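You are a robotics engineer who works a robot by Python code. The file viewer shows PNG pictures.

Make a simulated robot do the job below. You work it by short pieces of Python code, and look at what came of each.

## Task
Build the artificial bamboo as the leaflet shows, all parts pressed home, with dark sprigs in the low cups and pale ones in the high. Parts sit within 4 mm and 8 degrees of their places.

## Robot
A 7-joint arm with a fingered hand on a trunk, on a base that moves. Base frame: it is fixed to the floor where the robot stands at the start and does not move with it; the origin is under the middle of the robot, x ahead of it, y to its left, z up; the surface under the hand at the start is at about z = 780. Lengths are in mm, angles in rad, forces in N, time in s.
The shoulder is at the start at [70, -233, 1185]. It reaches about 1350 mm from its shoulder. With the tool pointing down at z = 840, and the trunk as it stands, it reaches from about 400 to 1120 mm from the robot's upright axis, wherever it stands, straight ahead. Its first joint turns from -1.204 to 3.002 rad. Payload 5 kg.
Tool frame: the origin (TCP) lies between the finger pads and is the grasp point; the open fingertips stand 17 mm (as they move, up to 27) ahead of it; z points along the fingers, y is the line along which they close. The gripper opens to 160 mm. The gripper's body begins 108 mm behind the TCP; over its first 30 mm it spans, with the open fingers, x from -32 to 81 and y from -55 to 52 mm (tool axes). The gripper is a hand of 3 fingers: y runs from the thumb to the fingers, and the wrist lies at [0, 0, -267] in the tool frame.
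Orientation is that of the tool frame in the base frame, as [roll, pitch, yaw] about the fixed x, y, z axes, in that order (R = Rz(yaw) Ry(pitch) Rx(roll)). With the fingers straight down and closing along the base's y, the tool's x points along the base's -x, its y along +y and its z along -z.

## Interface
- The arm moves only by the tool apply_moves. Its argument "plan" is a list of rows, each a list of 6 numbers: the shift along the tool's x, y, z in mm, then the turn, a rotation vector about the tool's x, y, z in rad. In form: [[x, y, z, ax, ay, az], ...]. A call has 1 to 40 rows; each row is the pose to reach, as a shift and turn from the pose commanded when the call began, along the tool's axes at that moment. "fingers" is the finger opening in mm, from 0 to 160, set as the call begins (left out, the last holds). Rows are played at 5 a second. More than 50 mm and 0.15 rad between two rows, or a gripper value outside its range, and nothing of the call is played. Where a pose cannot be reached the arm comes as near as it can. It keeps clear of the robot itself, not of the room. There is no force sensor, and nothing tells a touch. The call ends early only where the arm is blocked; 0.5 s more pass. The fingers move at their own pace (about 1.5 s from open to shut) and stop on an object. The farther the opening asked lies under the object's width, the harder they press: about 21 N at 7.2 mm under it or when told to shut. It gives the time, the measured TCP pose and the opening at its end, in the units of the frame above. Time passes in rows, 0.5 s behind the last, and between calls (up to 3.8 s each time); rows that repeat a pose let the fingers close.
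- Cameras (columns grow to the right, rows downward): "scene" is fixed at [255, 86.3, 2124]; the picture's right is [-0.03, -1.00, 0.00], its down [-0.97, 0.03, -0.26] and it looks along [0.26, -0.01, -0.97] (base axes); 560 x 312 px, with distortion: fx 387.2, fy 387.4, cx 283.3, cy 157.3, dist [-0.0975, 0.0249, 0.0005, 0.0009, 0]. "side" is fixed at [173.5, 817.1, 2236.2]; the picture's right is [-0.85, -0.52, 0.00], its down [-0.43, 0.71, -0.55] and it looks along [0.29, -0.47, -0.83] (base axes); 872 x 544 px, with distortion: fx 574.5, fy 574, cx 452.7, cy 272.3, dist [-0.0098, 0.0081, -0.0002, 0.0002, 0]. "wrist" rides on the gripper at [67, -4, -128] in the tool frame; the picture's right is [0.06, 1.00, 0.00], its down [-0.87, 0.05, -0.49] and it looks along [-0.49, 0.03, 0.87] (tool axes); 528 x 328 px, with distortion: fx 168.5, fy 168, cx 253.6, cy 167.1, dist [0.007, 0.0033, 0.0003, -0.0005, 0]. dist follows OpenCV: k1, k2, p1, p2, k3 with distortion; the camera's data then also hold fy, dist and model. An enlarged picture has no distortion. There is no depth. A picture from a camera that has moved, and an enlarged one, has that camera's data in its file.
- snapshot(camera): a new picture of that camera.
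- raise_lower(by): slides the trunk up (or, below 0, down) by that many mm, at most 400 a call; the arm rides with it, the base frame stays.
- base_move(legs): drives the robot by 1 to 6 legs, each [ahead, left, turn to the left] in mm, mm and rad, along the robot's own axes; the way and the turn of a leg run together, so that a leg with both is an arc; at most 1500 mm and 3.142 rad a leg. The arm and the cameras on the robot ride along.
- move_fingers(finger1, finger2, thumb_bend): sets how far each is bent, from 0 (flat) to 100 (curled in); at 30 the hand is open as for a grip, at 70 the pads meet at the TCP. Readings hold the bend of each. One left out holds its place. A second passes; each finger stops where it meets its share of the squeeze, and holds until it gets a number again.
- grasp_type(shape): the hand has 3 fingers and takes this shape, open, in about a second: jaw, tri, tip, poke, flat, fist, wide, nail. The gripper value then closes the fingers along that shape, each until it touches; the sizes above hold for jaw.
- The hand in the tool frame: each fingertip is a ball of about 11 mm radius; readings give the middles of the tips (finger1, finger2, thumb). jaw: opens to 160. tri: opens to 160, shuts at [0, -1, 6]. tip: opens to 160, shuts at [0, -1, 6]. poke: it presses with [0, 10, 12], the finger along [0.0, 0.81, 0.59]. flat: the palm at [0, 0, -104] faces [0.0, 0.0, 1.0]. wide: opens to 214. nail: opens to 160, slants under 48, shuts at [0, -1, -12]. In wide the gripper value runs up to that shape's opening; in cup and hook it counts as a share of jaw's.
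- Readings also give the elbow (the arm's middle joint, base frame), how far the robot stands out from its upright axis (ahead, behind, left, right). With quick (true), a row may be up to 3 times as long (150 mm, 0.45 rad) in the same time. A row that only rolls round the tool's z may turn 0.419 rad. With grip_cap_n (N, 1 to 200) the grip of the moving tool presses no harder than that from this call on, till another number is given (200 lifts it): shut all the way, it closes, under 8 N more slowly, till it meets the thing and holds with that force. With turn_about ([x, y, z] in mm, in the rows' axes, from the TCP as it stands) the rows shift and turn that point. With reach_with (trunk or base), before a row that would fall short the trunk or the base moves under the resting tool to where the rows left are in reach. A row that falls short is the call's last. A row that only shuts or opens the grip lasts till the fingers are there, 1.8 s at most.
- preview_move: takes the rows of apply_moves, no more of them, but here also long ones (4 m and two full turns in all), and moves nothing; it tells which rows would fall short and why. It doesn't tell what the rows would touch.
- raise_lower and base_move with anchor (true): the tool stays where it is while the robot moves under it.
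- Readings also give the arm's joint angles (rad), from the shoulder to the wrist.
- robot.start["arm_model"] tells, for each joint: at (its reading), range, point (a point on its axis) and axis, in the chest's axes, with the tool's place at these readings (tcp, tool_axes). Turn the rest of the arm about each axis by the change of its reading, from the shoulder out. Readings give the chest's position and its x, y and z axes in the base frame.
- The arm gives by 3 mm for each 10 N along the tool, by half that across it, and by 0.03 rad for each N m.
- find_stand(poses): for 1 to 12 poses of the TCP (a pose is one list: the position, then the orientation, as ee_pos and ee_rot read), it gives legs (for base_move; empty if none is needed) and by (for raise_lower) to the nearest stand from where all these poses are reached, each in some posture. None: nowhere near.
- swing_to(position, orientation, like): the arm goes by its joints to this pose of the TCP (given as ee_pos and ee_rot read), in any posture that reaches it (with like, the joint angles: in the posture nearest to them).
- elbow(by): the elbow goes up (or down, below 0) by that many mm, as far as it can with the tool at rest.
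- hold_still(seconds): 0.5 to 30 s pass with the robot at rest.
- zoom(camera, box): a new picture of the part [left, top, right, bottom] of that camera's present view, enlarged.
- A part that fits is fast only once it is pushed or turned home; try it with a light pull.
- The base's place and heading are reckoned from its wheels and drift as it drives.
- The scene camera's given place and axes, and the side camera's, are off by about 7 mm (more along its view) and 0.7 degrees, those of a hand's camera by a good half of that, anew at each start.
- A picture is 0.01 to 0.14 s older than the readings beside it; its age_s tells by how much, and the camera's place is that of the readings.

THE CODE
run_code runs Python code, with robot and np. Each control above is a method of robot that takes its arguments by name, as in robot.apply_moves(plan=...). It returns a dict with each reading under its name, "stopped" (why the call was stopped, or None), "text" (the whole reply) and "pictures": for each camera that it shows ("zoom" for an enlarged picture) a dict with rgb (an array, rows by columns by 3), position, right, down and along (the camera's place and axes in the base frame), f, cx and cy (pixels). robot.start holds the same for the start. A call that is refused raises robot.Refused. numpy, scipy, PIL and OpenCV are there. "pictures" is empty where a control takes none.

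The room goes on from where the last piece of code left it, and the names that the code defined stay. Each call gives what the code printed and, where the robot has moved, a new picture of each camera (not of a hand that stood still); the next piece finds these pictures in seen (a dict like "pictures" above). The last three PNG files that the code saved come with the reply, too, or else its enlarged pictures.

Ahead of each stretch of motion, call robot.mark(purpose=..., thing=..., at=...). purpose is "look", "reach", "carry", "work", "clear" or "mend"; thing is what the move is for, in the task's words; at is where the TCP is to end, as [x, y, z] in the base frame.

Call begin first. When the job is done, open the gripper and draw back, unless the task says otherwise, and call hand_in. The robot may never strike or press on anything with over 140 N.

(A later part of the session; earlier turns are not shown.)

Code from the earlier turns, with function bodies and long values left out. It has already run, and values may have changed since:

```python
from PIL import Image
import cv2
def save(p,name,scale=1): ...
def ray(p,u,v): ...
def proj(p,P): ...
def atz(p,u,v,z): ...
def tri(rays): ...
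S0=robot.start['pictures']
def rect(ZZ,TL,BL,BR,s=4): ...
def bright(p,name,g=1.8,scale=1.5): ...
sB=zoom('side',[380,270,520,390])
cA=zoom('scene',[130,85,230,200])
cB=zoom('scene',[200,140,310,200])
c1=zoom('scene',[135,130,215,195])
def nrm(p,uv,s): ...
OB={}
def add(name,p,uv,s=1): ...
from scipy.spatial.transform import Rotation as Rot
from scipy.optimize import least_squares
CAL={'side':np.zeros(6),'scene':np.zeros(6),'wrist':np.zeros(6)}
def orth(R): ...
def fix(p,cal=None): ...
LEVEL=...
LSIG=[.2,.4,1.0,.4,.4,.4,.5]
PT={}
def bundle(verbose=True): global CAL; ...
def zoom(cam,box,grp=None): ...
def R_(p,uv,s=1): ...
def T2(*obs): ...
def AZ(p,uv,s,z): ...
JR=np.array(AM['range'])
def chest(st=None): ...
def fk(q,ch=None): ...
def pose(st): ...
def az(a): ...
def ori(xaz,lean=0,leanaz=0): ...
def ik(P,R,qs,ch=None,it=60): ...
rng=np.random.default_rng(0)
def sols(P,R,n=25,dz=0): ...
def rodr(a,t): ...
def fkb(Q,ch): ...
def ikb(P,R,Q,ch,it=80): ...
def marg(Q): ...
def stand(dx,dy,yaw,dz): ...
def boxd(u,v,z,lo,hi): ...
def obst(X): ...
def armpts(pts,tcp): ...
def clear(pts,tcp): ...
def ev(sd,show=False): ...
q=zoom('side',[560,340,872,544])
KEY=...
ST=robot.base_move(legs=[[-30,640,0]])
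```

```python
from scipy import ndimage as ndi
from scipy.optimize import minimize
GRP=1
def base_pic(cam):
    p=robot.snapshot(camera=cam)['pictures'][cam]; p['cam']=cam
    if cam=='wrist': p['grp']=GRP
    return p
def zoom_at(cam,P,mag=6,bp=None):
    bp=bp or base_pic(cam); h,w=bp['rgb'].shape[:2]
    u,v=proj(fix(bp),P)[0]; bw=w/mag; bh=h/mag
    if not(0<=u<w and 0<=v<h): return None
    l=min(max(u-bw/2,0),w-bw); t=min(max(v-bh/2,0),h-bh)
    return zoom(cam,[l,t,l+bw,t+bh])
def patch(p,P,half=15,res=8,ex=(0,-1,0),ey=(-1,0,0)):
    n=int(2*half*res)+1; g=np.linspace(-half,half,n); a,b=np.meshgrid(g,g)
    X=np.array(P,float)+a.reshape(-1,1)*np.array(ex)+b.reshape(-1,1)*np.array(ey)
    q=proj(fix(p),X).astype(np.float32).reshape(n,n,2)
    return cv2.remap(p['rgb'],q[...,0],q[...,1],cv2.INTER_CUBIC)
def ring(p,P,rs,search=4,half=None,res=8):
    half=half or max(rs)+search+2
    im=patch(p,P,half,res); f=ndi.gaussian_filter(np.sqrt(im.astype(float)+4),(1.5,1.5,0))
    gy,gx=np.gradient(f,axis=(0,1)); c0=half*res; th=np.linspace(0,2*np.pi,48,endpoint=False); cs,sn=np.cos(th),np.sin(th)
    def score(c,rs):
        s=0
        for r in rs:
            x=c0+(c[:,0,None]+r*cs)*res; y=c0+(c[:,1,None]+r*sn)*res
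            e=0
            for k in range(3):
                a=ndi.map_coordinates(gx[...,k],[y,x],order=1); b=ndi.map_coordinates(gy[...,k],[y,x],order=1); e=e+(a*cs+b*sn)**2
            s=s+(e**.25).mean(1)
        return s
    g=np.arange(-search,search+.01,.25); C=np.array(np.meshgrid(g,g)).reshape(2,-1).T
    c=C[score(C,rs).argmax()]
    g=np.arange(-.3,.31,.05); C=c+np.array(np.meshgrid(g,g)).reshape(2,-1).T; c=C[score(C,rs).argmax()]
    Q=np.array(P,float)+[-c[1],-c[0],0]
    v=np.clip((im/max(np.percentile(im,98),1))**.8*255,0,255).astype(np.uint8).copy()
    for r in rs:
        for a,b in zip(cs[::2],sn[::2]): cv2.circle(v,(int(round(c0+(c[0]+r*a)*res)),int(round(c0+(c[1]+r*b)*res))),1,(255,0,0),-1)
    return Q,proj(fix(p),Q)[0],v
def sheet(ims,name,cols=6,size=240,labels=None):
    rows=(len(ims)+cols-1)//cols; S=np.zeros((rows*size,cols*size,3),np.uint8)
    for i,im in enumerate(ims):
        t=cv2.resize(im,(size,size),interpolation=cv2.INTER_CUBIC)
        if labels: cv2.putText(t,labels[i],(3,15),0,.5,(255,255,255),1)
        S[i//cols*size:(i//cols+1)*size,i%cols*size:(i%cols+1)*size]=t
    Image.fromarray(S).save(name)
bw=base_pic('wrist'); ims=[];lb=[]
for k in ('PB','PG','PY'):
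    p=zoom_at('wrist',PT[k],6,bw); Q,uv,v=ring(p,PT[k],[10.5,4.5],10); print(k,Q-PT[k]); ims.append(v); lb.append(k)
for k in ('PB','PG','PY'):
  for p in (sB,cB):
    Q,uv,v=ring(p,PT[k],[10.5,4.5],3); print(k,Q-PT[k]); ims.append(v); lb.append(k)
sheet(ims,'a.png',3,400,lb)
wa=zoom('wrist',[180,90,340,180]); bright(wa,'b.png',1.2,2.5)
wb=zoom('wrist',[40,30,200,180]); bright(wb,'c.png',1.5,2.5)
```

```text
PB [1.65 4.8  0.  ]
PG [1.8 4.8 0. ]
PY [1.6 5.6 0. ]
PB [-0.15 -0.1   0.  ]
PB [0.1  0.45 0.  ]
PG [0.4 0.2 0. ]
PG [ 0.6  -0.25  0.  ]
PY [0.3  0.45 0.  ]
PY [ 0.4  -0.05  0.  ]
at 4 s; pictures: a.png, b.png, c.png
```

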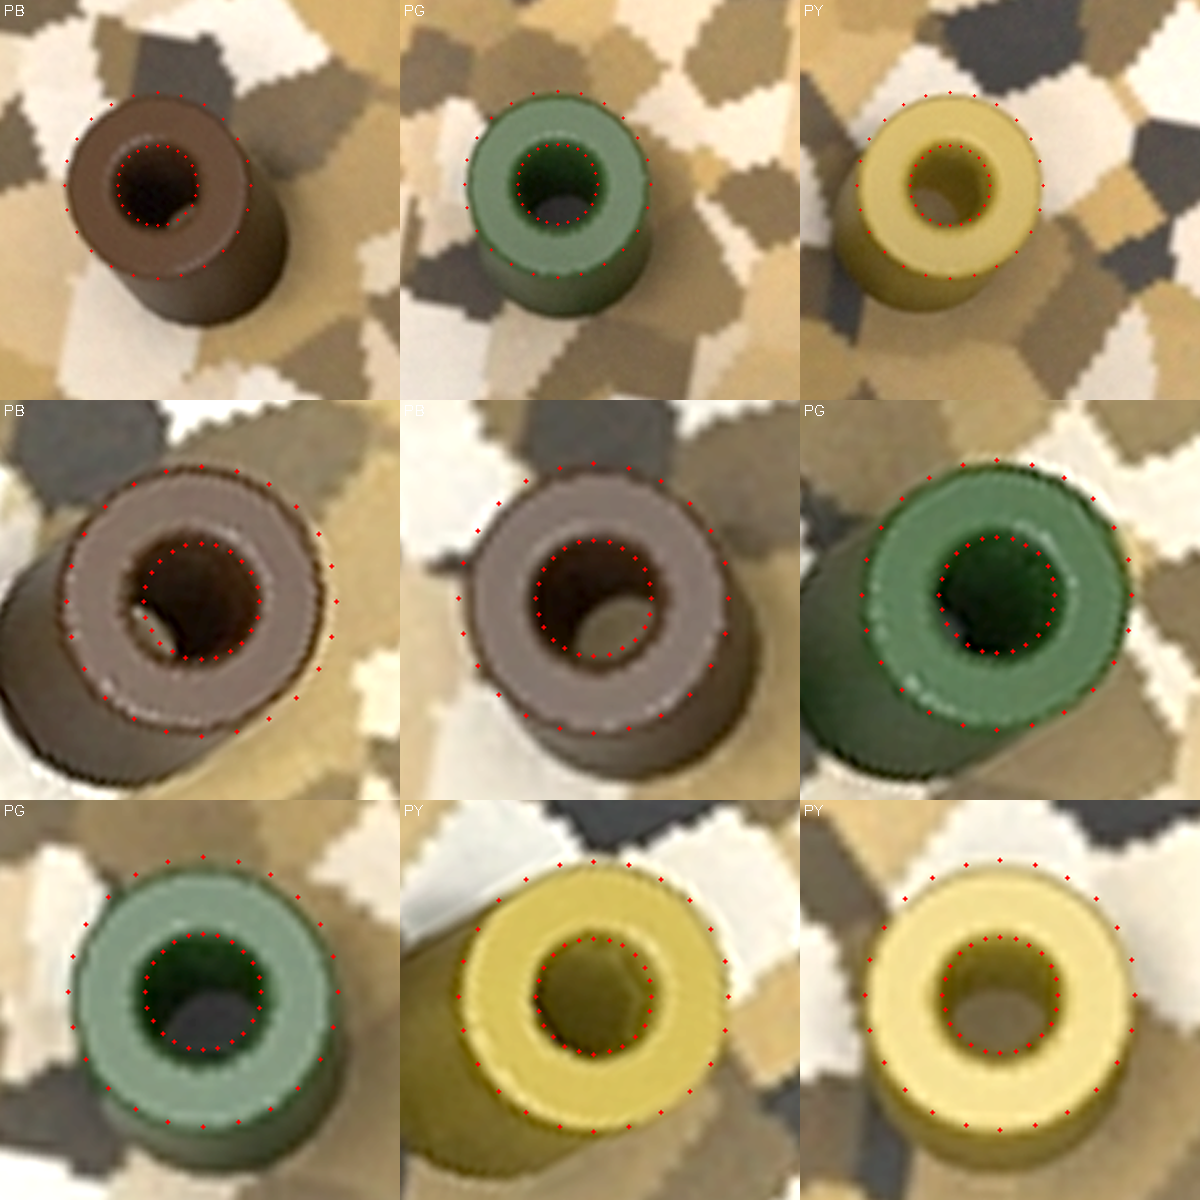

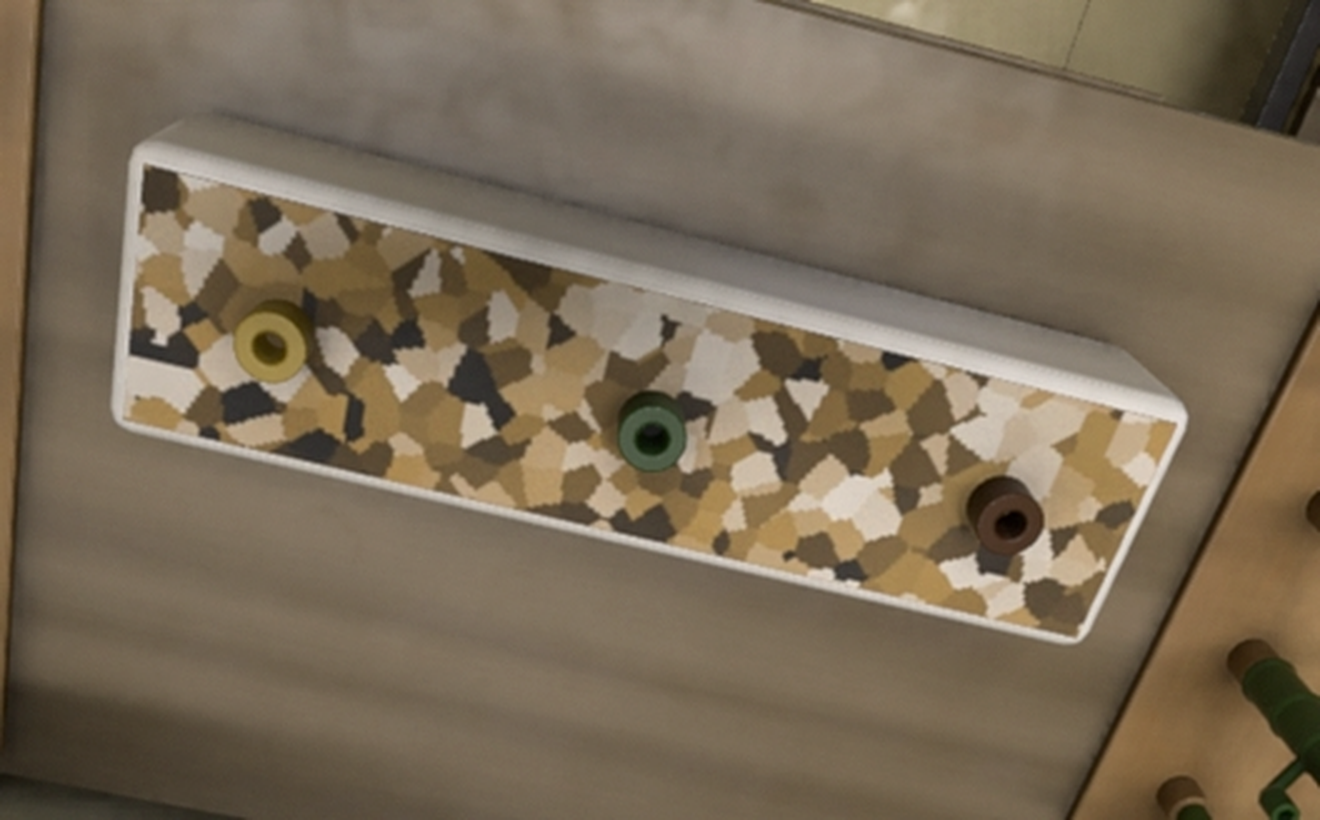

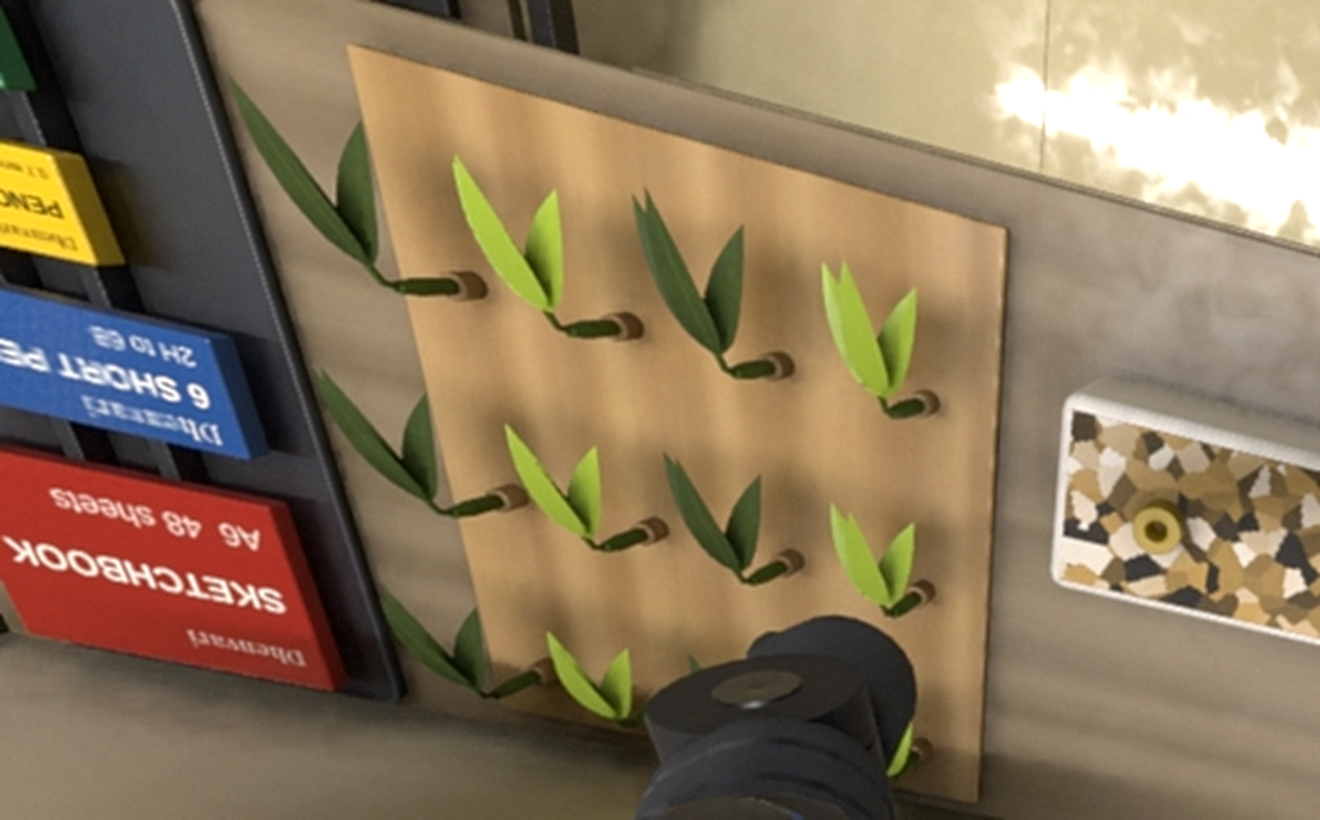

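```python
def ring(p,P,rs,search=4,half=None,res=8,dr=.5):
    half=half or max(rs)+search+2
    im=patch(p,P,half,res); f=ndi.gaussian_filter(np.sqrt(im.astype(float)+4),(1.3,1.3,0))
    gy,gx=np.gradient(f,axis=(0,1)); c0=half*res; th=np.linspace(0,2*np.pi,48,endpoint=False); cs,sn=np.cos(th),np.sin(th)
    lum=f.mean(2)
    def sc(c,r,j):
        x=c0+(c[:,0,None]+r*cs)*res; y=c0+(c[:,1,None]+r*sn)*res; e=0; sg=0
        for k in range(3):
            a=ndi.map_coordinates(gx[...,k],[y,x],order=1); b=ndi.map_coordinates(gy[...,k],[y,x],order=1); g=a*cs+b*sn; sg=sg+g
        sg=sg*(-1 if j==0 else 1)   # the flat top is lighter than its bevels
        return (np.sign(sg)*np.abs(sg)**.5).mean(1)
    def score(C,drs):
        S=[np.array([sc(C,r+d,j) for d in drs]) for j,r in enumerate(rs)]
        t=sum(s.max(0) for s in S); i=t.argmax(); return C[i],[r+drs[s[:,i].argmax()] for r,s in zip(rs,S)],t[i]
    g=np.arange(-search,search+.01,.3); c,_,_=score(np.array(np.meshgrid(g,g)).reshape(2,-1).T,np.linspace(-dr,dr,3))
    g=np.arange(-.4,.41,.05); c,rr,s=score(c+np.array(np.meshgrid(g,g)).reshape(2,-1).T,np.linspace(-dr,dr,11))
    Q=np.array(P,float)+[-c[1],-c[0],0]
    v=np.clip((im/max(np.percentile(im,98),1))**.8*255,0,255).astype(np.uint8).copy()
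    for r in rr:
        for a,b in zip(cs[::3],sn[::3]): cv2.circle(v,(int(round(c0+(c[0]+r*a)*res)),int(round(c0+(c[1]+r*b)*res))),1,(255,0,0),-1)
    ring.last=(np.round(rr,2),round(s,2))
    return Q,proj(fix(p),Q)[0],v
RAD={'PB':[9.6,5],'PG':[9.6,5],'PY':[9.6,5]}
for c,r in (('B1',9.2),('G1',9.2),('Y1',9.2),('G2',8.0),('Y2',8.0),('G3',6.9)):
    RAD[c+'t']=[r,5.0]; RAD[c+'h']=[4.6,2.9]; RAD[c+'l']=[4.6,2.9]
ims=[];lb=[]; bs=base_pic('side')
for k in RAD:
    ps_=sB if k in('PB','PG','PY') else zoom_at('side',PT[k],6,bs)
    pc_=cB if k in('PB','PG','PY') else (c1 if k not in('B1h',) else cA)
    OB[k]=[o for o in OB[k] if o[0]['cam']=='wrist']
    for p in (ps_,pc_):
        Q,uv,v=ring(p,PT[k],RAD[k],1.5); OB[k].append((p,uv)); ims.append(v); lb.append(k); print(k,p['cam'],Q-PT[k],ring.last)
for k in ('PB','PG','PY'):
    p=zoom_at('wrist',PT[k],6,bw); Q,uv,v=ring(p,PT[k]+[1.7,5,0],RAD[k],2); OB[k].append((p,uv)); ims.append(v); lb.append(k)
sheet(ims,'a.png',9,170,lb)
```

```text
PB side [-0.05  0.8   0.  ] (array([9.7, 5.4]), np.float64(2.25))
PB scene [-0.25  0.1   0.  ] (array([9.7, 5.3]), np.float64(2.15))
PG side [0.15 0.4  0.  ] (array([9.7, 5.3]), np.float64(1.99))
PG scene [-0.05 -0.25  0.  ] (array([9.7, 5.3]), np.float64(2.23))
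PY side [0.1  0.55 0.  ] (array([9.9, 4.9]), np.float64(2.02))
PY scene [-0.15  0.15  0.  ] (array([9.9, 5. ]), np.float64(2.13))
B1t side [-0.2  0.2  0. ] (array([8.8, 5.3]), np.float64(2.11))
B1t scene [-0.1 -0.3  0. ] (array([8.8, 4.9]), np.float64(1.59))
B1h side [0.1  0.15 0.  ] (array([4.3, 2.7]), np.float64(2.27))
B1h scene [-0.9  1.9  0. ] (array([5.1, 2.5]), np.float64(0.68))
B1l side [-0.05 -0.2   0.  ] (array([4.3, 2.8]), np.float64(2.29))
B1l scene [-0.25  0.55  0.  ] (array([4.5, 2.6]), np.float64(1.8))
G1t side [0.3  0.05 0.  ] (array([8.9, 5.2]), np.float64(2.03))
G1t scene [ 0.1 -0.2  0. ] (array([8.8, 4.9]), np.float64(1.7))
G1h side [0.   0.25 0.  ] (array([4.3, 2.8]), np.float64(2.19))
G1h scene [0.   0.05 0.  ] (array([4.2, 2.7]), np.float64(1.87))
G1l side [0.25 0.05 0.  ] (array([4.4, 2.8]), np.float64(2.2))
G1l scene [0.15 0.1  0.  ] (array([4.1, 2.6]), np.float64(1.72))
Y1t side [-0.05 -0.1   0.  ] (array([9.2, 5. ]), np.float64(2.2))
Y1t scene [ 0.05 -0.1   0.  ] (array([9.5, 4.8]), np.float64(2.35))
Y1h side [0.   0.15 0.  ] (array([4.6, 2.7]), np.float64(2.35))
Y1h scene [0.05 0.4  0.  ] (array([4.7, 2.6]), np.float64(2.14))
Y1l side [0.3 0.1 0. ] (array([4.8, 2.7]), np.float64(2.53))
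Y1l scene [0.35 0.25 0.  ] (array([4.8, 2.5]), np.float64(2.26))
G2t side [-0.05  0.25  0.  ] (array([7.6, 5.3]), np.float64(2.3))
G2t scene [-0.15 -0.35  0.  ] (array([7.6, 4.9]), np.float64(1.75))
G2h side [0.05 0.2  0.  ] (array([4.3, 2.9]), np.float64(2.41))
G2h scene [-0.05  0.05  0.  ] (array([4.1, 2.6]), np.float64(1.83))
G2l side [ 0.3 -0.3  0. ] (array([4.3, 2.9]), np.float64(2.46))
G2l scene [ 0.2  -0.05  0.  ] (array([4.1, 2.6]), np.float64(1.84))
Y2t side [-0.2  0.3  0. ] (array([8., 5.]), np.float64(2.31))
Y2t scene [-0.2  -0.25  0.  ] (array([8. , 4.8]), np.float64(2.17))
Y2h side [0.05 0.25 0.  ] (array([4.7, 2.7]), np.float64(2.45))
Y2h scene [-0.1   0.25  0.  ] (array([4.6, 2.6]), np.float64(2.15))
Y2l side [ 0.05 -0.15  0.  ] (array([4.9, 2.7]), np.float64(2.64))
Y2l scene [-0.1  -0.15  0.  ] (array([4.6, 2.5]), np.float64(2.19))
G3t side [ 0.15 -0.05  0.  ] (array([6.4, 5.3]), np.float64(2.12))
G3t scene [ 0.1  -0.25  0.  ] (array([6.4, 5.1]), np.float64(1.9))
G3h side [0.05 0.15 0.  ] (array([4.3, 2.7]), np.float64(2.28))
G3h scene [-0.05 -0.1   0.  ] (array([4.1, 2.7]), np.float64(1.89))
G3l side [ 0.2 -0.2  0. ] (array([4.3, 2.9]), np.float64(2.26))
G3l scene [ 0.1  -0.55  0.  ] (array([4.1, 2.8]), np.float64(1.85))
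at 4 s; pictures: a.png
```

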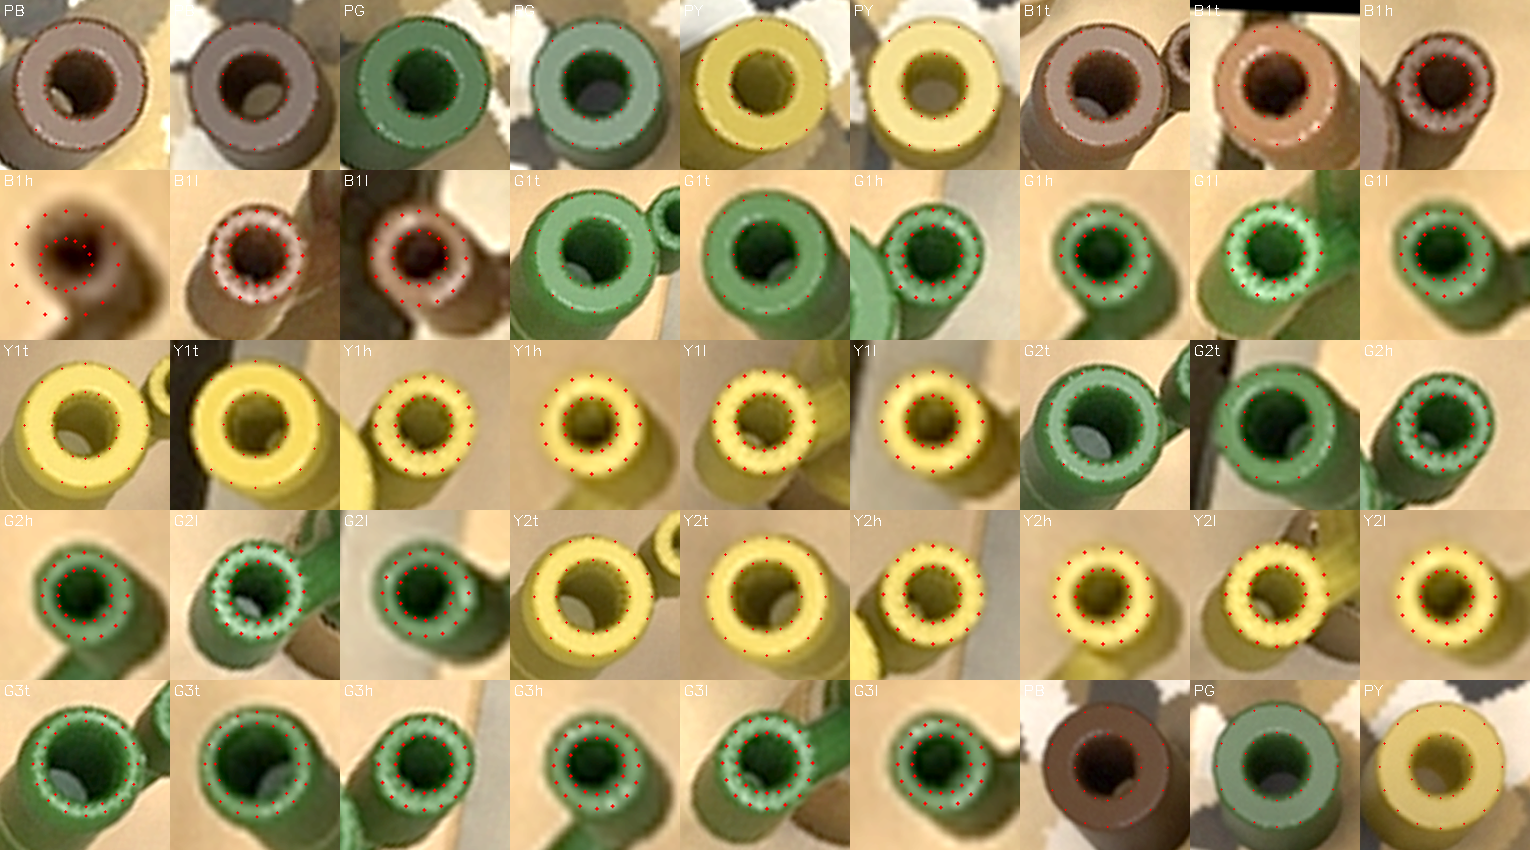

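```python
OB['B1h']=[o for o in OB['B1h'] if o[0]['cam']!='scene']; add('B1h',c1,(589,15),2.5)
for k,uv in {'pl3':(144,164),'pl4':(124,417),'pl2':(1176,423),'pl1':(1077,635)}.items(): add(k,wa,uv,2.5)
for k,uv in {'bdR3':(347,44),'bdR2':(1006,228),'s31_0':(916,288),'s31_1':(823,262),'s31_2':(844,260),'s32_0':(744,225),'s32_1':(632,195),'s32_2':(645,188),'s21_0':(915,522),'s21_1':(831,503),'s22_0':(760,476),'s22_1':(665,454)}.items(): add(k,wb,uv,2.5)
for k in ('bdR4','yb1','yb2','yb3','yb4','rb','bdR1','bdL1','bdL2','bdL3','bdR2','bdR3','lfTL','lfBL','lfBR'): pass
WEAK={'bdR4','yb1','yb2','yb3','yb4','rb','bdR1','bdL1','bdL2','bdL3','bdR2','bdR3','lfTL','lfBL','lfBR'}
from scipy.sparse import lil_matrix
GDEV={}
def bundle(verbose=True):
    global CAL
    names=[k for k in OB if len(OB[k])>=2]
    P0=np.array([PT[k] if k in PT else tri([ray(fix(p),*uv) for p,uv in OB[k]])[0] for k in names])
    idx={k:i for i,k in enumerate(names)}
    groups=sorted({p.get('grp',0) for k in names for p,uv in OB[k] if p['cam']=='wrist'}); gi={g:i for i,g in enumerate(groups)}; n0=18+6*len(groups)
    I=[];C=[];G=[];Rs=[];Os=[];N=[];W=[];L=[]
    for k in names:
        for p,uv in OB[k]:
            R=orth(np.array([p['right'],p['down'],p['along']],float).T); o,d=ray(p,*uv); d=R.T@d
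            I.append(idx[k]);C.append(['side','scene','wrist'].index(p['cam']));G.append(gi[p.get('grp',0)] if p['cam']=='wrist' else -1);Rs.append(R);Os.append(o);N.append(d[:2]/d[2]);W.append(1. if k in WEAK else (.2 if k in RAD else .35));L.append((k,p['cam'],p.get('grp')))
    I,C,G,Rs,Os,N,W=map(np.array,(I,C,G,Rs,Os,N,W))
    lev=[([idx[k] for k in g if k in idx],s) for g,s in zip(LEVEL,LSIG)]
    gs=np.array([[5,5,.5,.01,.01,.01] if g==0 else [.3,.3,.3,.0015,.0015,.0015] for g in groups]); gs[0,2]=5
    def res(x,det=False):
        cal=x[:18].reshape(3,6); gd=np.vstack([x[18:n0].reshape(-1,6),np.zeros(6)]); P=x[n0:].reshape(-1,3)
        d=cal[C]+gd[G]; c=np.einsum('nji,nj->ni',Rs,P[I]-Os)-d[:,:3]; c=Rot.from_rotvec(-d[:,3:]).apply(c)
        e=(c[:,:2]/c[:,2:]-N)*c[:,2:]
        if det: return [(l,np.round(a,1)) for l,a,w in zip(L,e,W) if np.linalg.norm(a)>3*w]
        r=[(e/W[:,None]).ravel(),(cal/(np.array([[1.3],[1.3],[.55]])*np.array([4,4,7,.007,.007,.007]))).ravel(),(gd[:-1]/gs).ravel()]
        for g,s in lev: z=P[g,2]; r.append((z-z.mean())/s)
        return np.concatenate(r)
    x0=np.concatenate([CAL['side'],CAL['scene'],CAL['wrist'],np.zeros(6*len(groups)),P0.ravel()])
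    s=least_squares(res,x0,loss='soft_l1',f_scale=2,x_scale='jac')
    x=s.x; CAL={'side':x[0:6],'scene':x[6:12],'wrist':x[12:18]}
    for k in names: PT[k]=x[n0:].reshape(-1,3)[idx[k]]
    for g in groups: GDEV[g]=x[18+6*gi[g]:][:6]
    Cv=np.linalg.inv(s.jac.T@s.jac); sd=np.sqrt(np.diag(Cv))
    if verbose:
      with np.printoptions(precision=4):
        print('cost',round(s.cost,1),'n',len(s.fun)-len(x)); print(CAL); print('PG',PT['PG'],'sd',sd[n0+3*idx['PG']:][:3],'sd wrist',sd[12:18]); print(res(x,True)); print('pose dev',x[18:n0].reshape(-1,6))
bundle()
ST=robot.raise_lower(by=280,anchor=True); print(ST['text'])
```

```text
cost 269.5 n 180
{'side': array([-0.1074,  0.437 ,  7.9481, -0.008 , -0.0024,  0.0013]), 'scene': array([-6.1212, -2.7355,  4.1289,  0.0018, -0.019 ,  0.0028]), 'wrist': array([-0.7572, -0.3678, -2.5462, -0.0034,  0.0002, -0.0005])}
PG [564.3269 203.8224 873.9179] sd [3.1426 2.3477 5.0521] sd wrist [2.0864 2.0723 3.7308 0.0033 0.0026 0.0028]
[(('s21_1', 'wrist', 1), array([6.7, 3.3])), (('s22_1', 'wrist', 1), array([3.1, 0.9])), (('s31_1', 'wrist', 1), array([ 6.7, -0.9])), (('s31_2', 'wrist', 1), array([-8.5,  0.2])), (('s32_1', 'wrist', 1), array([ 3.3, -3.3])), (('s32_2', 'wrist', 1), array([-5. ,  1.5]))]
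pose dev [[10.5894 -1.1526  0.7085 -0.0039 -0.0051  0.002 ]
 [-0.0401 -0.0027 -0.0172 -0.0004  0.0001 -0.0001]]
t: 8.5
ee_pos: [491.4, 187.0, 1139.9]
ee_rot: [3.139, -0.002, 3.14]
finger_gap: 159.8
shape: jaw
bend: [30.0, 30.0, 30.0]
fingertips: [[15.4, 90.4, 6.0], [-14.8, 90.9, 5.7], [0.3, -91.7, 4.5]]
joint angles: [-0.473, 2.128, 0.234, 2.309, -1.023, 0.166, 0.984]
elbow: [213.3, -60.3, 1717.9]
trunk travel left (down, up): [-855.0, 85.0]
robot x, y, heading: [-26.9, 644.4, 0.003]
stands out: [580.0, 280.0, 280.0, 816.0]
chest position: [-24.2, 640.3, 1461.9]
chest axes: [[1.0, 0.0006, -0.0028], [-0.0006, 1.0, 0.0054], [0.0028, -0.0054, 1.0]]
at 8 s; pictures: scene, wrist, side
```

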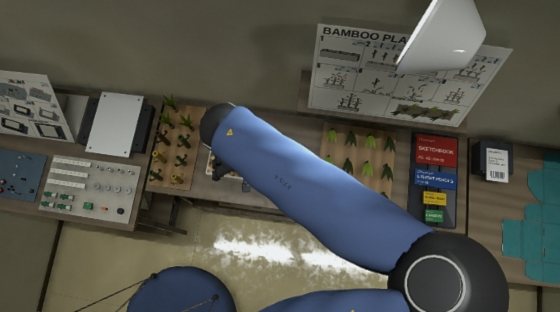

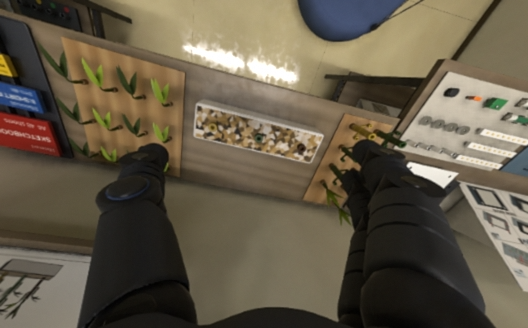

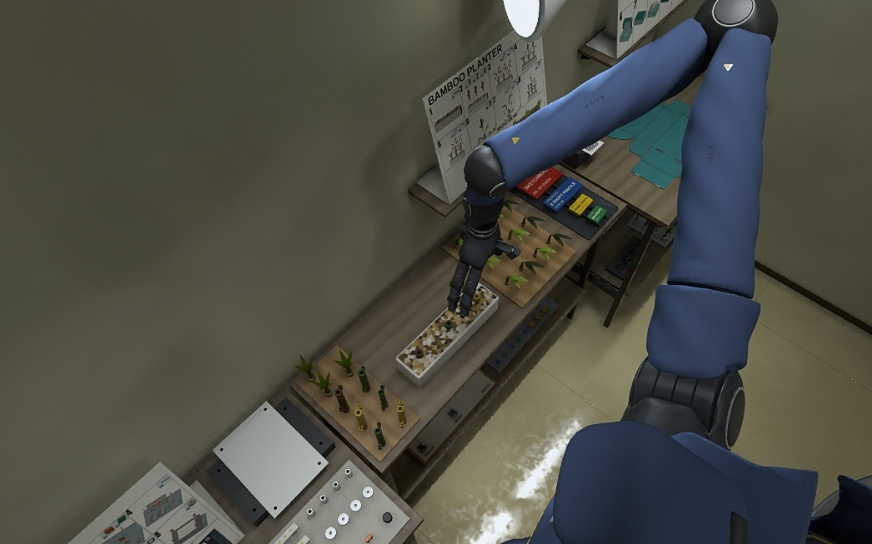

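```python
for k in ('s21_1','s22_1','s31_1','s31_2','s32_1','s32_2'): OB[k]=[o for o in OB[k] if o[0].get('grp')!=1]
bundle(False)
CMD=[np.array(ST['ee_pos'],float),pose(ST)[1]]
LOG=[]
def play(poses,fingers=None,cap=None,show=True):
    """poses: absolute commanded poses"""
    global ST,GRP,CMD
    P0,R0=CMD
    rows=[[float(x) for x in np.concatenate([R0.T@(P-P0),Rot.from_matrix(R0.T@R).as_rotvec()])] for P,R in poses]
    kw={}
    if fingers is not None: kw['fingers']=float(fingers)
    if cap is not None: kw['grip_cap_n']=cap
    ST=robot.apply_moves(plan=rows,**kw); GRP+=1
    CMD=[np.array(poses[-1][0],float),poses[-1][1]]
    p,r=pose(ST); LOG.append((CMD[0].copy(),CMD[1].copy(),p,r,ST['joint angles']))
    if ST['stopped'] or 'short' in ST['text'] or 'block' in ST['text']: print('!!',ST['stopped'],ST['text'])
    if show: print('t',ST['t'],'rows',len(rows),'tcp',p,'err',p-CMD[0],'rot err(mrad)',(1000*Rot.from_matrix(r@CMD[1].T).as_rotvec()).round(),'gap',ST['finger_gap'],'q',np.array(ST['joint angles']),'elb',np.round(ST['elbow']))
    return ST
def path(wps,v=42,w=.14,rad=40,end=8,start=14,acc=14):
    """wps: list of (P,R) after the present commanded pose; rounded corners, eased ends"""
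    W=[(CMD[0],CMD[1])]+[(np.array(P,float),R) for P,R in wps]
    Ps=[x[0] for x in W]; n=len(W)
    def at(s):
        i=min(int(s),n-2); f=s-i; d=Rot.from_matrix(W[i+1][1]@W[i][1].T).as_rotvec()
        return Ps[i]*(1-f)+Ps[i+1]*f,Rot.from_rotvec(d*f).as_matrix()@W[i][1]
    ss=np.linspace(0,n-1,(n-1)*120+1); D=[at(s) for s in ss]; P=np.array([d[0] for d in D]); Rs=[d[1] for d in D]
    rads=rad if hasattr(rad,'__len__') else [rad]*(n-2)
    for i in range(1,n-1):
        la=np.linalg.norm(Ps[i]-Ps[i-1]); lb=np.linalg.norm(Ps[i+1]-Ps[i])
        if min(la,lb)<1e-6: continue
        fa=min(rads[i-1]/la,.5); fb=min(rads[i-1]/lb,.5); A=at(i-fa)[0];B=at(i+fb)[0]
        m=(ss>=i-fa)&(ss<=i+fb); t=np.where(ss[m]<i,.5*(ss[m]-i+fa)/fa,.5+.5*(ss[m]-i)/fb)[:,None]
        P[m]=(1-t)**2*A+2*t*(1-t)*Ps[i]+t*t*B
    rr=Rot.from_matrix(np.array(Rs)); da=(rr[1:]*rr[:-1].inv()).magnitude()
    ds=np.maximum(np.linalg.norm(np.diff(P,axis=0),axis=1),da*v/w); S=np.concatenate([[0],np.cumsum(ds)]); Lg=S[-1]
    mid=(S[1:]+S[:-1])/2; vel=np.minimum(v,np.minimum(np.sqrt((start/2)**2+2*acc*mid),np.sqrt((end/2)**2+2*acc*.6*(Lg-mid))))
    T=np.concatenate([[0],np.cumsum(ds/vel)]); N=max(1,int(np.ceil(T[-1])))
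    out=[]
    for t in np.linspace(0,T[-1],N+1)[1:]:
        j=min(np.searchsorted(T,t-1e-9),len(T)-1); out.append((P[j],Rs[j]))
    out[-1]=W[-1]
    return out
def preview(poses):
    P0,R0=CMD
    rows=[[float(x) for x in np.concatenate([R0.T@(P-P0),Rot.from_matrix(R0.T@R).as_rotvec()])] for P,R in poses]
    return robot.preview_move(plan=rows)['text']
def go(wps,fingers=None,cap=None,show=True,**k):
    ps=path(wps,**k)
    while len(ps)>40: play(ps[:30],fingers,cap,show); ps=ps[30:]
    return play(ps,fingers,cap,show)
RC=ori(169.7)
H=PT['B1t']+[0,0,55]
ps=path([(H+[-15,-25,45],RC),(H,RC)]); print(len(ps),preview(ps))
robot.mark(purpose='reach',thing='brown cane',at=[float(x) for x in PT['B1t']+[0,0,-6]])
play(ps,fingers=48)
print(ST['fingertips'])
```

```text
14 would fall short: row 10, 11, 12, 13, 14 (row 10: joint 1, 2 at its end (1 is at the shoulder); short by 34.0 mm and 0.017 rad; another posture of the arm reaches the last pose; with reach_with the robot looks for a place from which the rows are in reach)
fingertips at the last pose, as now bent (base frame): [[684.0, 616.0, 965.0], [714.0, 611.0, 965.0], [667.0, 434.0, 966.0]]
!! None t: 11.4
ee_pos: [643.5, 452.1, 1033.6]
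ee_rot: [3.136, 0.001, 2.989]
finger_gap: 48.6
shape: jaw
bend: [59.0, 59.0, 58.0]
fingertips: [[15.3, 33.6, 6.0], [-15.3, 33.5, 5.6], [0.1, -35.4, 4.8]]
joint angles: [-1.155, 2.564, 0.81, 2.039, -0.956, 0.084, 1.508]
elbow: [496.1, 131.4, 1641.4]
out of reach, approached as far as the arm can: row 10 (row 10: joint 1, 2 at its end (1 is at the shoulder); short by 35.0 mm and 0.017 rad)
joints allow a turn about the tool's z of: [1.396, -4.363]
trunk travel left (down, up): [-855.0, 85.0]
robot x, y, heading: [-26.9, 644.4, 0.003]
stands out: [726.0, 280.0, 280.0, 620.0]
chest position: [-22.5, 642.0, 1466.7]
chest axes: [[1.0, 0.0008, -0.0046], [-0.0007, 1.0, 0.0038], [0.0046, -0.0038, 1.0]]
t 11.4 rows 14 tcp [ 643.5  452.1 1033.6] err [-40.34 -71.08  64.44] rot err(mrad) [ 5. -2. 27.] gap 48.6 q [-1.16  2.56  0.81  2.04 -0.96  0.08  1.51] elb [ 496.  131. 1641.]
[[15.3, 33.6, 6.0], [-15.3, 33.5, 5.6], [0.1, -35.4, 4.8]]
at 11 s; pictures: scene, wrist, side
```

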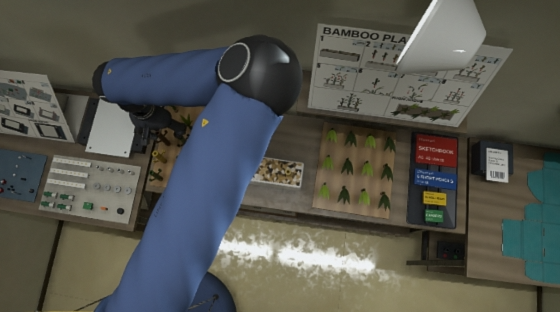

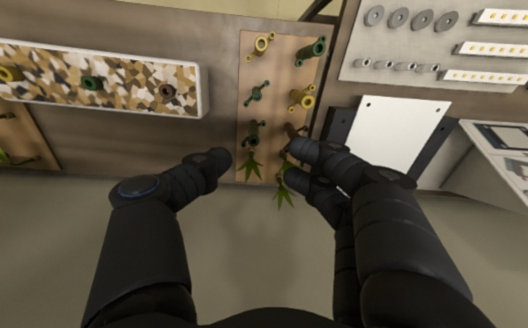

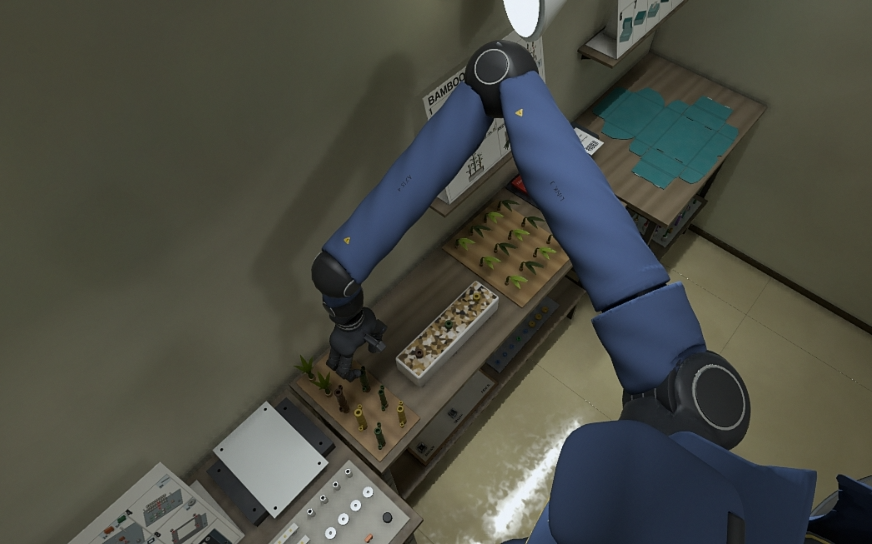

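```python
CMD=list(pose(ST))
KEY=[('B1',[682,522,910],ori(170)),('G2up',[552,545,1030],ori(170)),('PY',[543,91,990],ori(170)),('PG3',[564,204,1170],ori(170)),
  ('sF1',[509,-34,824],ori(170)),('sF2-',[497,-100,824],ori(-10)),('sB1',[705,-70,824],ori(170,28,170)),('sB2-',[693,-136,824],ori(-10,28,170)),('sB4-',[669,-268,824],ori(-10,28,170)),
  ('pale28B',[598,296,990],ori(-55,28,-55)),('pale28G',[577,184,1130],ori(-55,28,-55)),
  ('pale0',[557,71,1050],ori(-55)),
  ('d28B',[570,335,950],ori(-55,28,125)),('d28G',[550,223,940],ori(-55,28,125)),('d28y',[529,110,930],ori(-55,28,125)),('d0',[550,223,1120],ori(-55)),('crown',[810,499,830],ori(170,40,170))]
SA=np.array([-.4,2.1,.3,2,-1,0,0])+rng.normal(0,1,(70,7))*[.5,.3,.5,.2,.3,.3,1.]
SB=np.array([1.8,.9,-2,2,-1,0,0])+rng.normal(0,1,(70,7))*[.4,.4,.4,.2,.3,.3,1.]
def ev2(sd):
    out=[]
    for S,fam in((SA,1),(SB,-1)):
        o=[]
        for nm,P,R in KEY:
            Q,pts=ikb(np.array(P,float),R,np.clip(S,JR[:,0],JR[:,1]),stand(*sd),30)
            if len(Q):
                c=clear(pts,np.array(P,float)); m=np.where((c>0)&((Q[:,1]-1.57)*fam>0)&(pts[:,3,2]>1250),marg(Q),-1); o.append(m.max())
            else: o.append(-2)
        out.append(np.array(o))
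    return out
print([k[0] for k in KEY])
for sd in [(-27,645,0,280),(-27,645,0,360),(-27,645,20,280),(-27,645,35,280),(-27,800,0,280),(-27,800,15,280),(-27,900,0,280),(-27,900,10,200)]:
    a,b=ev2(sd); print(sd,'\n A',a,'\n B',b)
```

```text
['B1', 'G2up', 'PY', 'PG3', 'sF1', 'sF2-', 'sB1', 'sB2-', 'sB4-', 'pale28B', 'pale28G', 'pale0', 'd28B', 'd28G', 'd28y', 'd0', 'crown']
(-27, 645, 0, 280) 
 A [-2.   -2.    0.38  0.35  0.06  0.09 -1.   -1.   -1.    0.13  0.39  0.49 -2.   -1.    0.09  0.32 -1.  ] 
 B [0.42 0.33 0.26 0.16 0.5  0.24 0.93 0.23 0.16 0.41 0.2  0.18 0.16 0.17 0.25 0.2  0.67]
(-27, 645, 0, 360) 
 A [-2.   -2.    0.18  0.37 -1.   -1.   -1.   -1.   -1.    0.    0.29  0.33 -2.   -2.   -1.    0.31 -1.  ] 
 B [0.45 0.4  0.37 0.22 0.62 0.26 1.03 0.26 0.23 0.46 0.27 0.29 0.18 0.23 0.37 0.27 0.9 ]
(-27, 645, 20, 280) 
 A [ 0.01  0.15  0.42  0.24  0.73  0.55  0.88  0.54  0.53  0.56  0.53  0.43  0.03  0.16  0.23  0.2  -1.  ] 
 B [ 0.39  0.16 -1.   -2.   -1.   -1.   -1.   -1.   -1.    0.27 -1.   -1.    0.05  0.07 -1.   -2.    0.63]
(-27, 645, 35, 280) 
 A [ 0.18  0.05  0.4   0.2   0.68  0.71  0.76  0.75  0.77  0.52  0.41  0.34  0.08  0.12  0.21  0.16 -1.  ] 
 B [ 0.36  0.05 -1.   -1.   -1.   -1.   -1.   -1.   -1.   -1.   -1.   -1.   -2.   -1.   -1.   -1.    0.53]
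(-27, 800, 0, 280) 
 A [-2.    0.1   0.49  0.44  0.03 -1.   -1.   -1.   -1.    0.18  0.41  0.55  0.04  0.15  0.3   0.47 -1.  ] 
 B [0.41 0.29 0.22 0.04 0.52 0.05 0.94 0.18 0.22 0.3  0.03 0.13 0.19 0.27 0.43 0.09 0.75]
(-27, 800, 15, 280) 
 A [ 0.06  0.17  0.64  0.45  0.84  0.41  0.96  0.29 -1.    0.6   0.51  0.58  0.22  0.31  0.44  0.41 -1.  ] 
 B [ 0.39  0.18 -1.   -2.   -1.   -1.   -1.   -1.    0.39  0.14 -2.   -1.    0.11 -1.   -1.   -1.    0.64]
(-27, 900, 0, 280) 
 A [-2.    0.21  0.49  0.46 -1.   -1.   -1.   -1.   -2.    0.17  0.36  0.55  0.15  0.27  0.61  0.5  -1.  ] 
 B [ 0.41  0.31  0.21 -2.    0.53  0.08  0.92  0.21 -2.    0.22 -2.    0.12  0.27  0.39 -1.    0.03  0.78]
(-27, 900, 10, 200) 
 A [ 0.24  0.21  0.58  0.39  0.78  0.36  0.36  0.05 -2.    0.53  0.38  0.53  0.26  0.37  0.53  0.42 -1.  ] 
 B [ 0.31  0.14 -1.   -1.   -1.   -1.    0.99  0.05 -2.   -2.   -2.   -1.    0.01 -1.   -1.   -2.    0.6 ]
at 11 s; pictures: none, as the robot has not moved
```

```python
KEY[-1]=('crownA',[810,499,825],ori(170,10,170)); KEY.append(('crownB',[745,510,825],ori(170)))
def evA(sd,show=False):
    o=[]
    for nm,P,R in KEY:
        Q,pts=ikb(np.array(P,float),R,np.clip(SA,JR[:,0],JR[:,1]),stand(*sd),30)
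        if len(Q):
            c=clear(pts,np.array(P,float)); m=np.where((c>0)&((Q[:,1]-1.57)>0)&(pts[:,3,2]>1200),marg(Q),-1); o.append(m.max()); i=m.argmax()
            if show: print(nm,round(m[i],2),Q[i],pts[i,3].round(),round(c[i]))
        else: o.append(-2)
    return np.array(o)
print([k[0] for k in KEY])
for x in (-90,-27,40):
  for y in (700,800):
    for yaw in (25,38):
      for dz in (180,280):
        sd=(x,y,yaw,dz); print(sd,evA(sd))
```

```text
['B1', 'G2up', 'PY', 'PG3', 'sF1', 'sF2-', 'sB1', 'sB2-', 'sB4-', 'pale28B', 'pale28G', 'pale0', 'd28B', 'd28G', 'd28y', 'd0', 'crownA', 'crownB']
(-90, 700, 25, 180) [0.28 0.18 0.5  0.34 0.64 0.57 0.74 0.66 0.75 0.58 0.41 0.44 0.15 0.19 0.28 0.35 0.07 0.08]
(-90, 700, 25, 280) [ 0.07  0.23  0.6   0.4   0.78  0.58  0.88  0.59  0.58  0.67  0.53  0.55  0.19  0.29  0.38  0.37 -1.   -2.  ]
(-90, 700, 38, 180) [0.45 0.1  0.3  0.21 0.55 0.62 0.65 0.71 0.61 0.53 0.32 0.27 0.09 0.16 0.28 0.24 0.31 0.34]
(-90, 700, 38, 280) [ 0.34  0.16  0.42  0.31  0.72  0.77  0.82  0.87  0.1   0.64  0.43  0.35  0.2   0.26  0.37  0.35 -1.    0.02]
(-90, 800, 25, 180) [0.41 0.19 0.49 0.32 0.66 0.62 0.77 0.72 0.68 0.58 0.4  0.44 0.21 0.29 0.42 0.37 0.13 0.15]
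(-90, 800, 25, 280) [ 0.16  0.25  0.61  0.43  0.8   0.59  0.92  0.56 -1.    0.68  0.5   0.55  0.31  0.38  0.5   0.48 -1.   -1.  ]
(-90, 800, 38, 180) [0.49 0.13 0.29 0.19 0.63 0.75 0.75 0.72 0.14 0.5  0.33 0.27 0.17 0.28 0.34 0.2  0.65 0.65]
(-90, 800, 38, 280) [ 0.57  0.19  0.44  0.27  0.81  0.8   0.9   0.03 -1.    0.62  0.44  0.37  0.27  0.37  0.5   0.3   0.14  0.18]
(-27, 700, 25, 180) [0.32 0.04 0.44 0.3  0.57 0.54 0.67 0.64 0.74 0.53 0.37 0.39 0.02 0.07 0.18 0.24 0.1  0.11]
(-27, 700, 25, 280) [ 0.09  0.1   0.5   0.29  0.72  0.62  0.82  0.62  0.67  0.6   0.5   0.49  0.13  0.19  0.28  0.25 -1.   -2.  ]
(-27, 700, 38, 180) [ 0.32 -2.    0.2   0.14  0.55  0.63  0.64  0.71  0.52  0.45  0.25  0.18 -2.    0.05  0.19  0.18  0.41  0.43]
(-27, 700, 38, 280) [0.4  0.02 0.37 0.23 0.72 0.78 0.8  0.82 0.12 0.57 0.35 0.28 0.09 0.16 0.29 0.24 0.05 0.07]
(-27, 800, 25, 180) [0.41 0.05 0.43 0.28 0.59 0.61 0.7  0.72 0.8  0.55 0.38 0.38 0.09 0.19 0.33 0.32 0.19 0.22]
(-27, 800, 25, 280) [ 0.22  0.11  0.53  0.37  0.75  0.62  0.86  0.64 -1.    0.67  0.48  0.48  0.2   0.28  0.42  0.39 -1.   -1.  ]
(-27, 800, 38, 180) [ 0.35 -2.    0.3   0.12  0.66  0.69  0.74  0.63  0.32  0.42  0.27  0.22  0.06  0.19  0.34  0.12  0.61  0.56]
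(-27, 800, 38, 280) [ 0.45  0.06  0.42  0.19  0.81  0.75  0.8   0.67 -1.    0.54  0.37  0.37  0.17  0.29  0.43  0.2   0.31  0.35]
(40, 700, 25, 180) [ 0.24 -2.    0.34  0.18  0.51  0.52  0.61  0.61  0.73  0.41  0.35  0.31 -2.   -2.    0.08  0.12  0.13  0.14]
(40, 700, 25, 280) [ 0.1  -2.    0.4   0.17  0.69  0.61  0.78  0.6   0.7   0.48  0.46  0.41  0.02  0.08  0.2   0.13 -1.   -1.  ]
(40, 700, 38, 180) [ 0.18 -2.    0.15  0.06  0.56  0.66  0.64  0.67  0.41  0.38  0.18  0.1  -2.   -2.    0.1   0.07  0.44  0.39]
(40, 700, 38, 280) [ 0.28 -2.    0.36  0.13  0.74  0.75  0.8   0.72  0.13  0.47  0.26  0.29 -2.    0.08  0.21  0.13  0.09  0.1 ]
(40, 800, 25, 180) [ 0.27 -2.    0.34  0.21  0.55  0.6   0.65  0.7   0.75  0.52  0.32  0.3  -2.    0.08  0.25  0.25  0.27  0.29]
(40, 800, 25, 280) [ 0.27 -2.    0.44  0.31  0.72  0.63  0.82  0.66 -1.    0.61  0.44  0.39  0.09  0.19  0.34  0.28 -1.    0.02]
(40, 800, 38, 180) [ 0.22 -2.    0.29  0.03  0.54  0.6   0.65  0.52  0.3   0.33  0.19  0.22 -2.    0.1   0.27  0.03  0.47  0.43]
(40, 800, 38, 280) [ 0.32 -2.    0.44  0.08  0.77  0.7   0.69  0.57  0.18  0.46  0.3   0.39  0.07  0.21  0.37  0.11  0.58  0.54]
at 11 s; pictures: none, as the robot has not moved
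```

```python
def track(q,targets,chs,k=0.,wt=None):
    q=np.array(q,float); out=[]
    for i,(P,R) in enumerate(targets):
        ch=chs[i] if isinstance(chs,list) else chs
        for it in range(4):
            p,r,pts,axs=[x[0] for x in fkb(q[None],ch)]
            e=np.concatenate([(P-p)/1000,.3*Rot.from_matrix(R@r.T).as_rotvec()])
            J=np.vstack([np.cross(axs,p-pts).T/1000,.3*axs.T])
            Ji=J.T@np.linalg.inv(J@J.T+1e-5*np.eye(6)); dq=Ji@e
            if k and it==0:
                m=np.minimum(q-JR[:,0],JR[:,1]-q); g=np.sign(JR.mean(1)-q)*np.clip(.35-m,0,1); dq+=k*(np.eye(7)-Ji@J)@g
            q=np.clip(q+dq,JR[:,0],JR[:,1])
        p,r,pts,axs=[x[0] for x in fkb(q[None],ch)]
        out.append((q.copy(),pts,np.linalg.norm(P-p),p))
    return out
def lin(A,B,n=20):
    d=Rot.from_matrix(B[1]@A[1].T).as_rotvec()
    return [(A[0]+(B[0]-A[0])*f,Rot.from_rotvec(d*f).as_matrix()@A[1]) for f in np.linspace(0,1,n+1)[1:]]
qa=np.array([-0.052,2.281,0.309,2.189,-1.272,0.686,0.86]); qb=np.array([-0.473,2.128,0.234,2.309,-1.023,0.166,0.984]); qc=np.array(ST['joint angles'])
c0=stand(-27,645,0,0); c1_=stand(-27,645,0,280)
A=[x[0] for x in fkb(qa[None],c0)[:2]]
print(track(qa,[A]*20,[stand(-27,645,0,14*(i+1)) for i in range(20)])[-1][0],qb)
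A=[x[0] for x in fkb(qb[None],c1_)[:2]];B=[x[0] for x in fkb(qc[None],c1_)[:2]]
for o in track(qb,lin(A,B),c1_)[3::4]: print(o[0],o[1][3].round(),round(o[2]))
print(qc)
GRP+=0
bw=base_pic('wrist'); bs=base_pic('side'); ims=[];lb=[]
def wrist_obs(keys,search=3,commit=True,minscore=1.2,off=0):
    bw=base_pic('wrist'); ims=[];lb=[]
    for k in keys:
        p=zoom_at('wrist',PT[k],6,bw)
        if p is None: continue
        Q,uv,v=ring(p,PT[k]+off,RAD[k],search); ims.append(v); lb.append(k); print(k,Q-PT[k],ring.last)
        if commit and ring.last[1]>minscore: OB[k].append((p,uv))
    return ims,lb
ims,lb=wrist_obs(['PB','PG','PY','G1t','G1h','G1l','G3t','G3h','G3l','Y2t','Y2h','Y2l','G2t','G2h','G2l','Y1t','Y1h','Y1l'],4)
sheet(ims,'a.png',6,220,lb)
```

```text
[-0.48  2.13  0.23  2.31 -1.02  0.16  0.98] [-0.47  2.13  0.23  2.31 -1.02  0.17  0.98]
[-0.65  2.24  0.35  2.29 -0.94  0.14  1.13] [ 286.  -20. 1729.] 0
[-0.78  2.35  0.45  2.25 -0.87  0.12  1.26] [ 352.   24. 1729.] 0
[-0.89  2.46  0.53  2.2  -0.83  0.11  1.37] [ 410.   71. 1721.] 0
[-0.98  2.56  0.59  2.13 -0.81  0.11  1.47] [ 458.  120. 1706.] 0
[-1.11  2.57  0.74  2.04 -0.89  0.1   1.53] [ 489.  128. 1655.] 12
[-1.16  2.56  0.81  2.04 -0.96  0.08  1.51]
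PB [3.15 0.15 0.  ] (array([9.9, 5.5]), np.float64(2.09))
PG [ 3.25 -0.3   0.  ] (array([9.9, 5. ]), np.float64(1.72))
PY [ 3.3 -0.7  0. ] (array([10. ,  4.8]), np.float64(1.66))
G1t [3.6  0.75 0.  ] (array([8.9, 5.5]), np.float64(1.75))
G1h [3.5  0.65 0.  ] (array([4.3, 3.1]), np.float64(1.83))
G1l [3.4  0.75 0.  ] (array([4.3, 3. ]), np.float64(2.14))
G3t [3.3 0.7 0. ] (array([6.4, 5.5]), np.float64(2.44))
G3h [3.35 0.65 0.  ] (array([4.3, 3. ]), np.float64(2.47))
G3l [3.3 0.7 0. ] (array([4.3, 3.2]), np.float64(2.66))
Y2t [3.25 0.7  0.  ] (array([7.6, 5. ]), np.float64(2.33))
Y2h [3.3 0.6 0. ] (array([4.3, 2.8]), np.float64(2.42))
Y2l [3.25 0.7  0.  ] (array([4.3, 2.8]), np.float64(2.4))
G2t [3.1 1.  0. ] (array([7.6, 5.5]), np.float64(2.11))
G2h [3.15 0.9  0.  ] (array([4.3, 3. ]), np.float64(2.52))
G2l [3.2 0.9 0. ] (array([4.4, 2.9]), np.float64(1.6))
Y1t [3.4 0.8 0. ] (array([9.4, 5. ]), np.float64(2.0))
Y1h [3.3  0.75 0.  ] (array([4.7, 2.7]), np.float64(2.2))
Y1l [3.2  0.75 0.  ] (array([4.7, 2.7]), np.float64(2.23))
at 11 s; pictures: a.png
```

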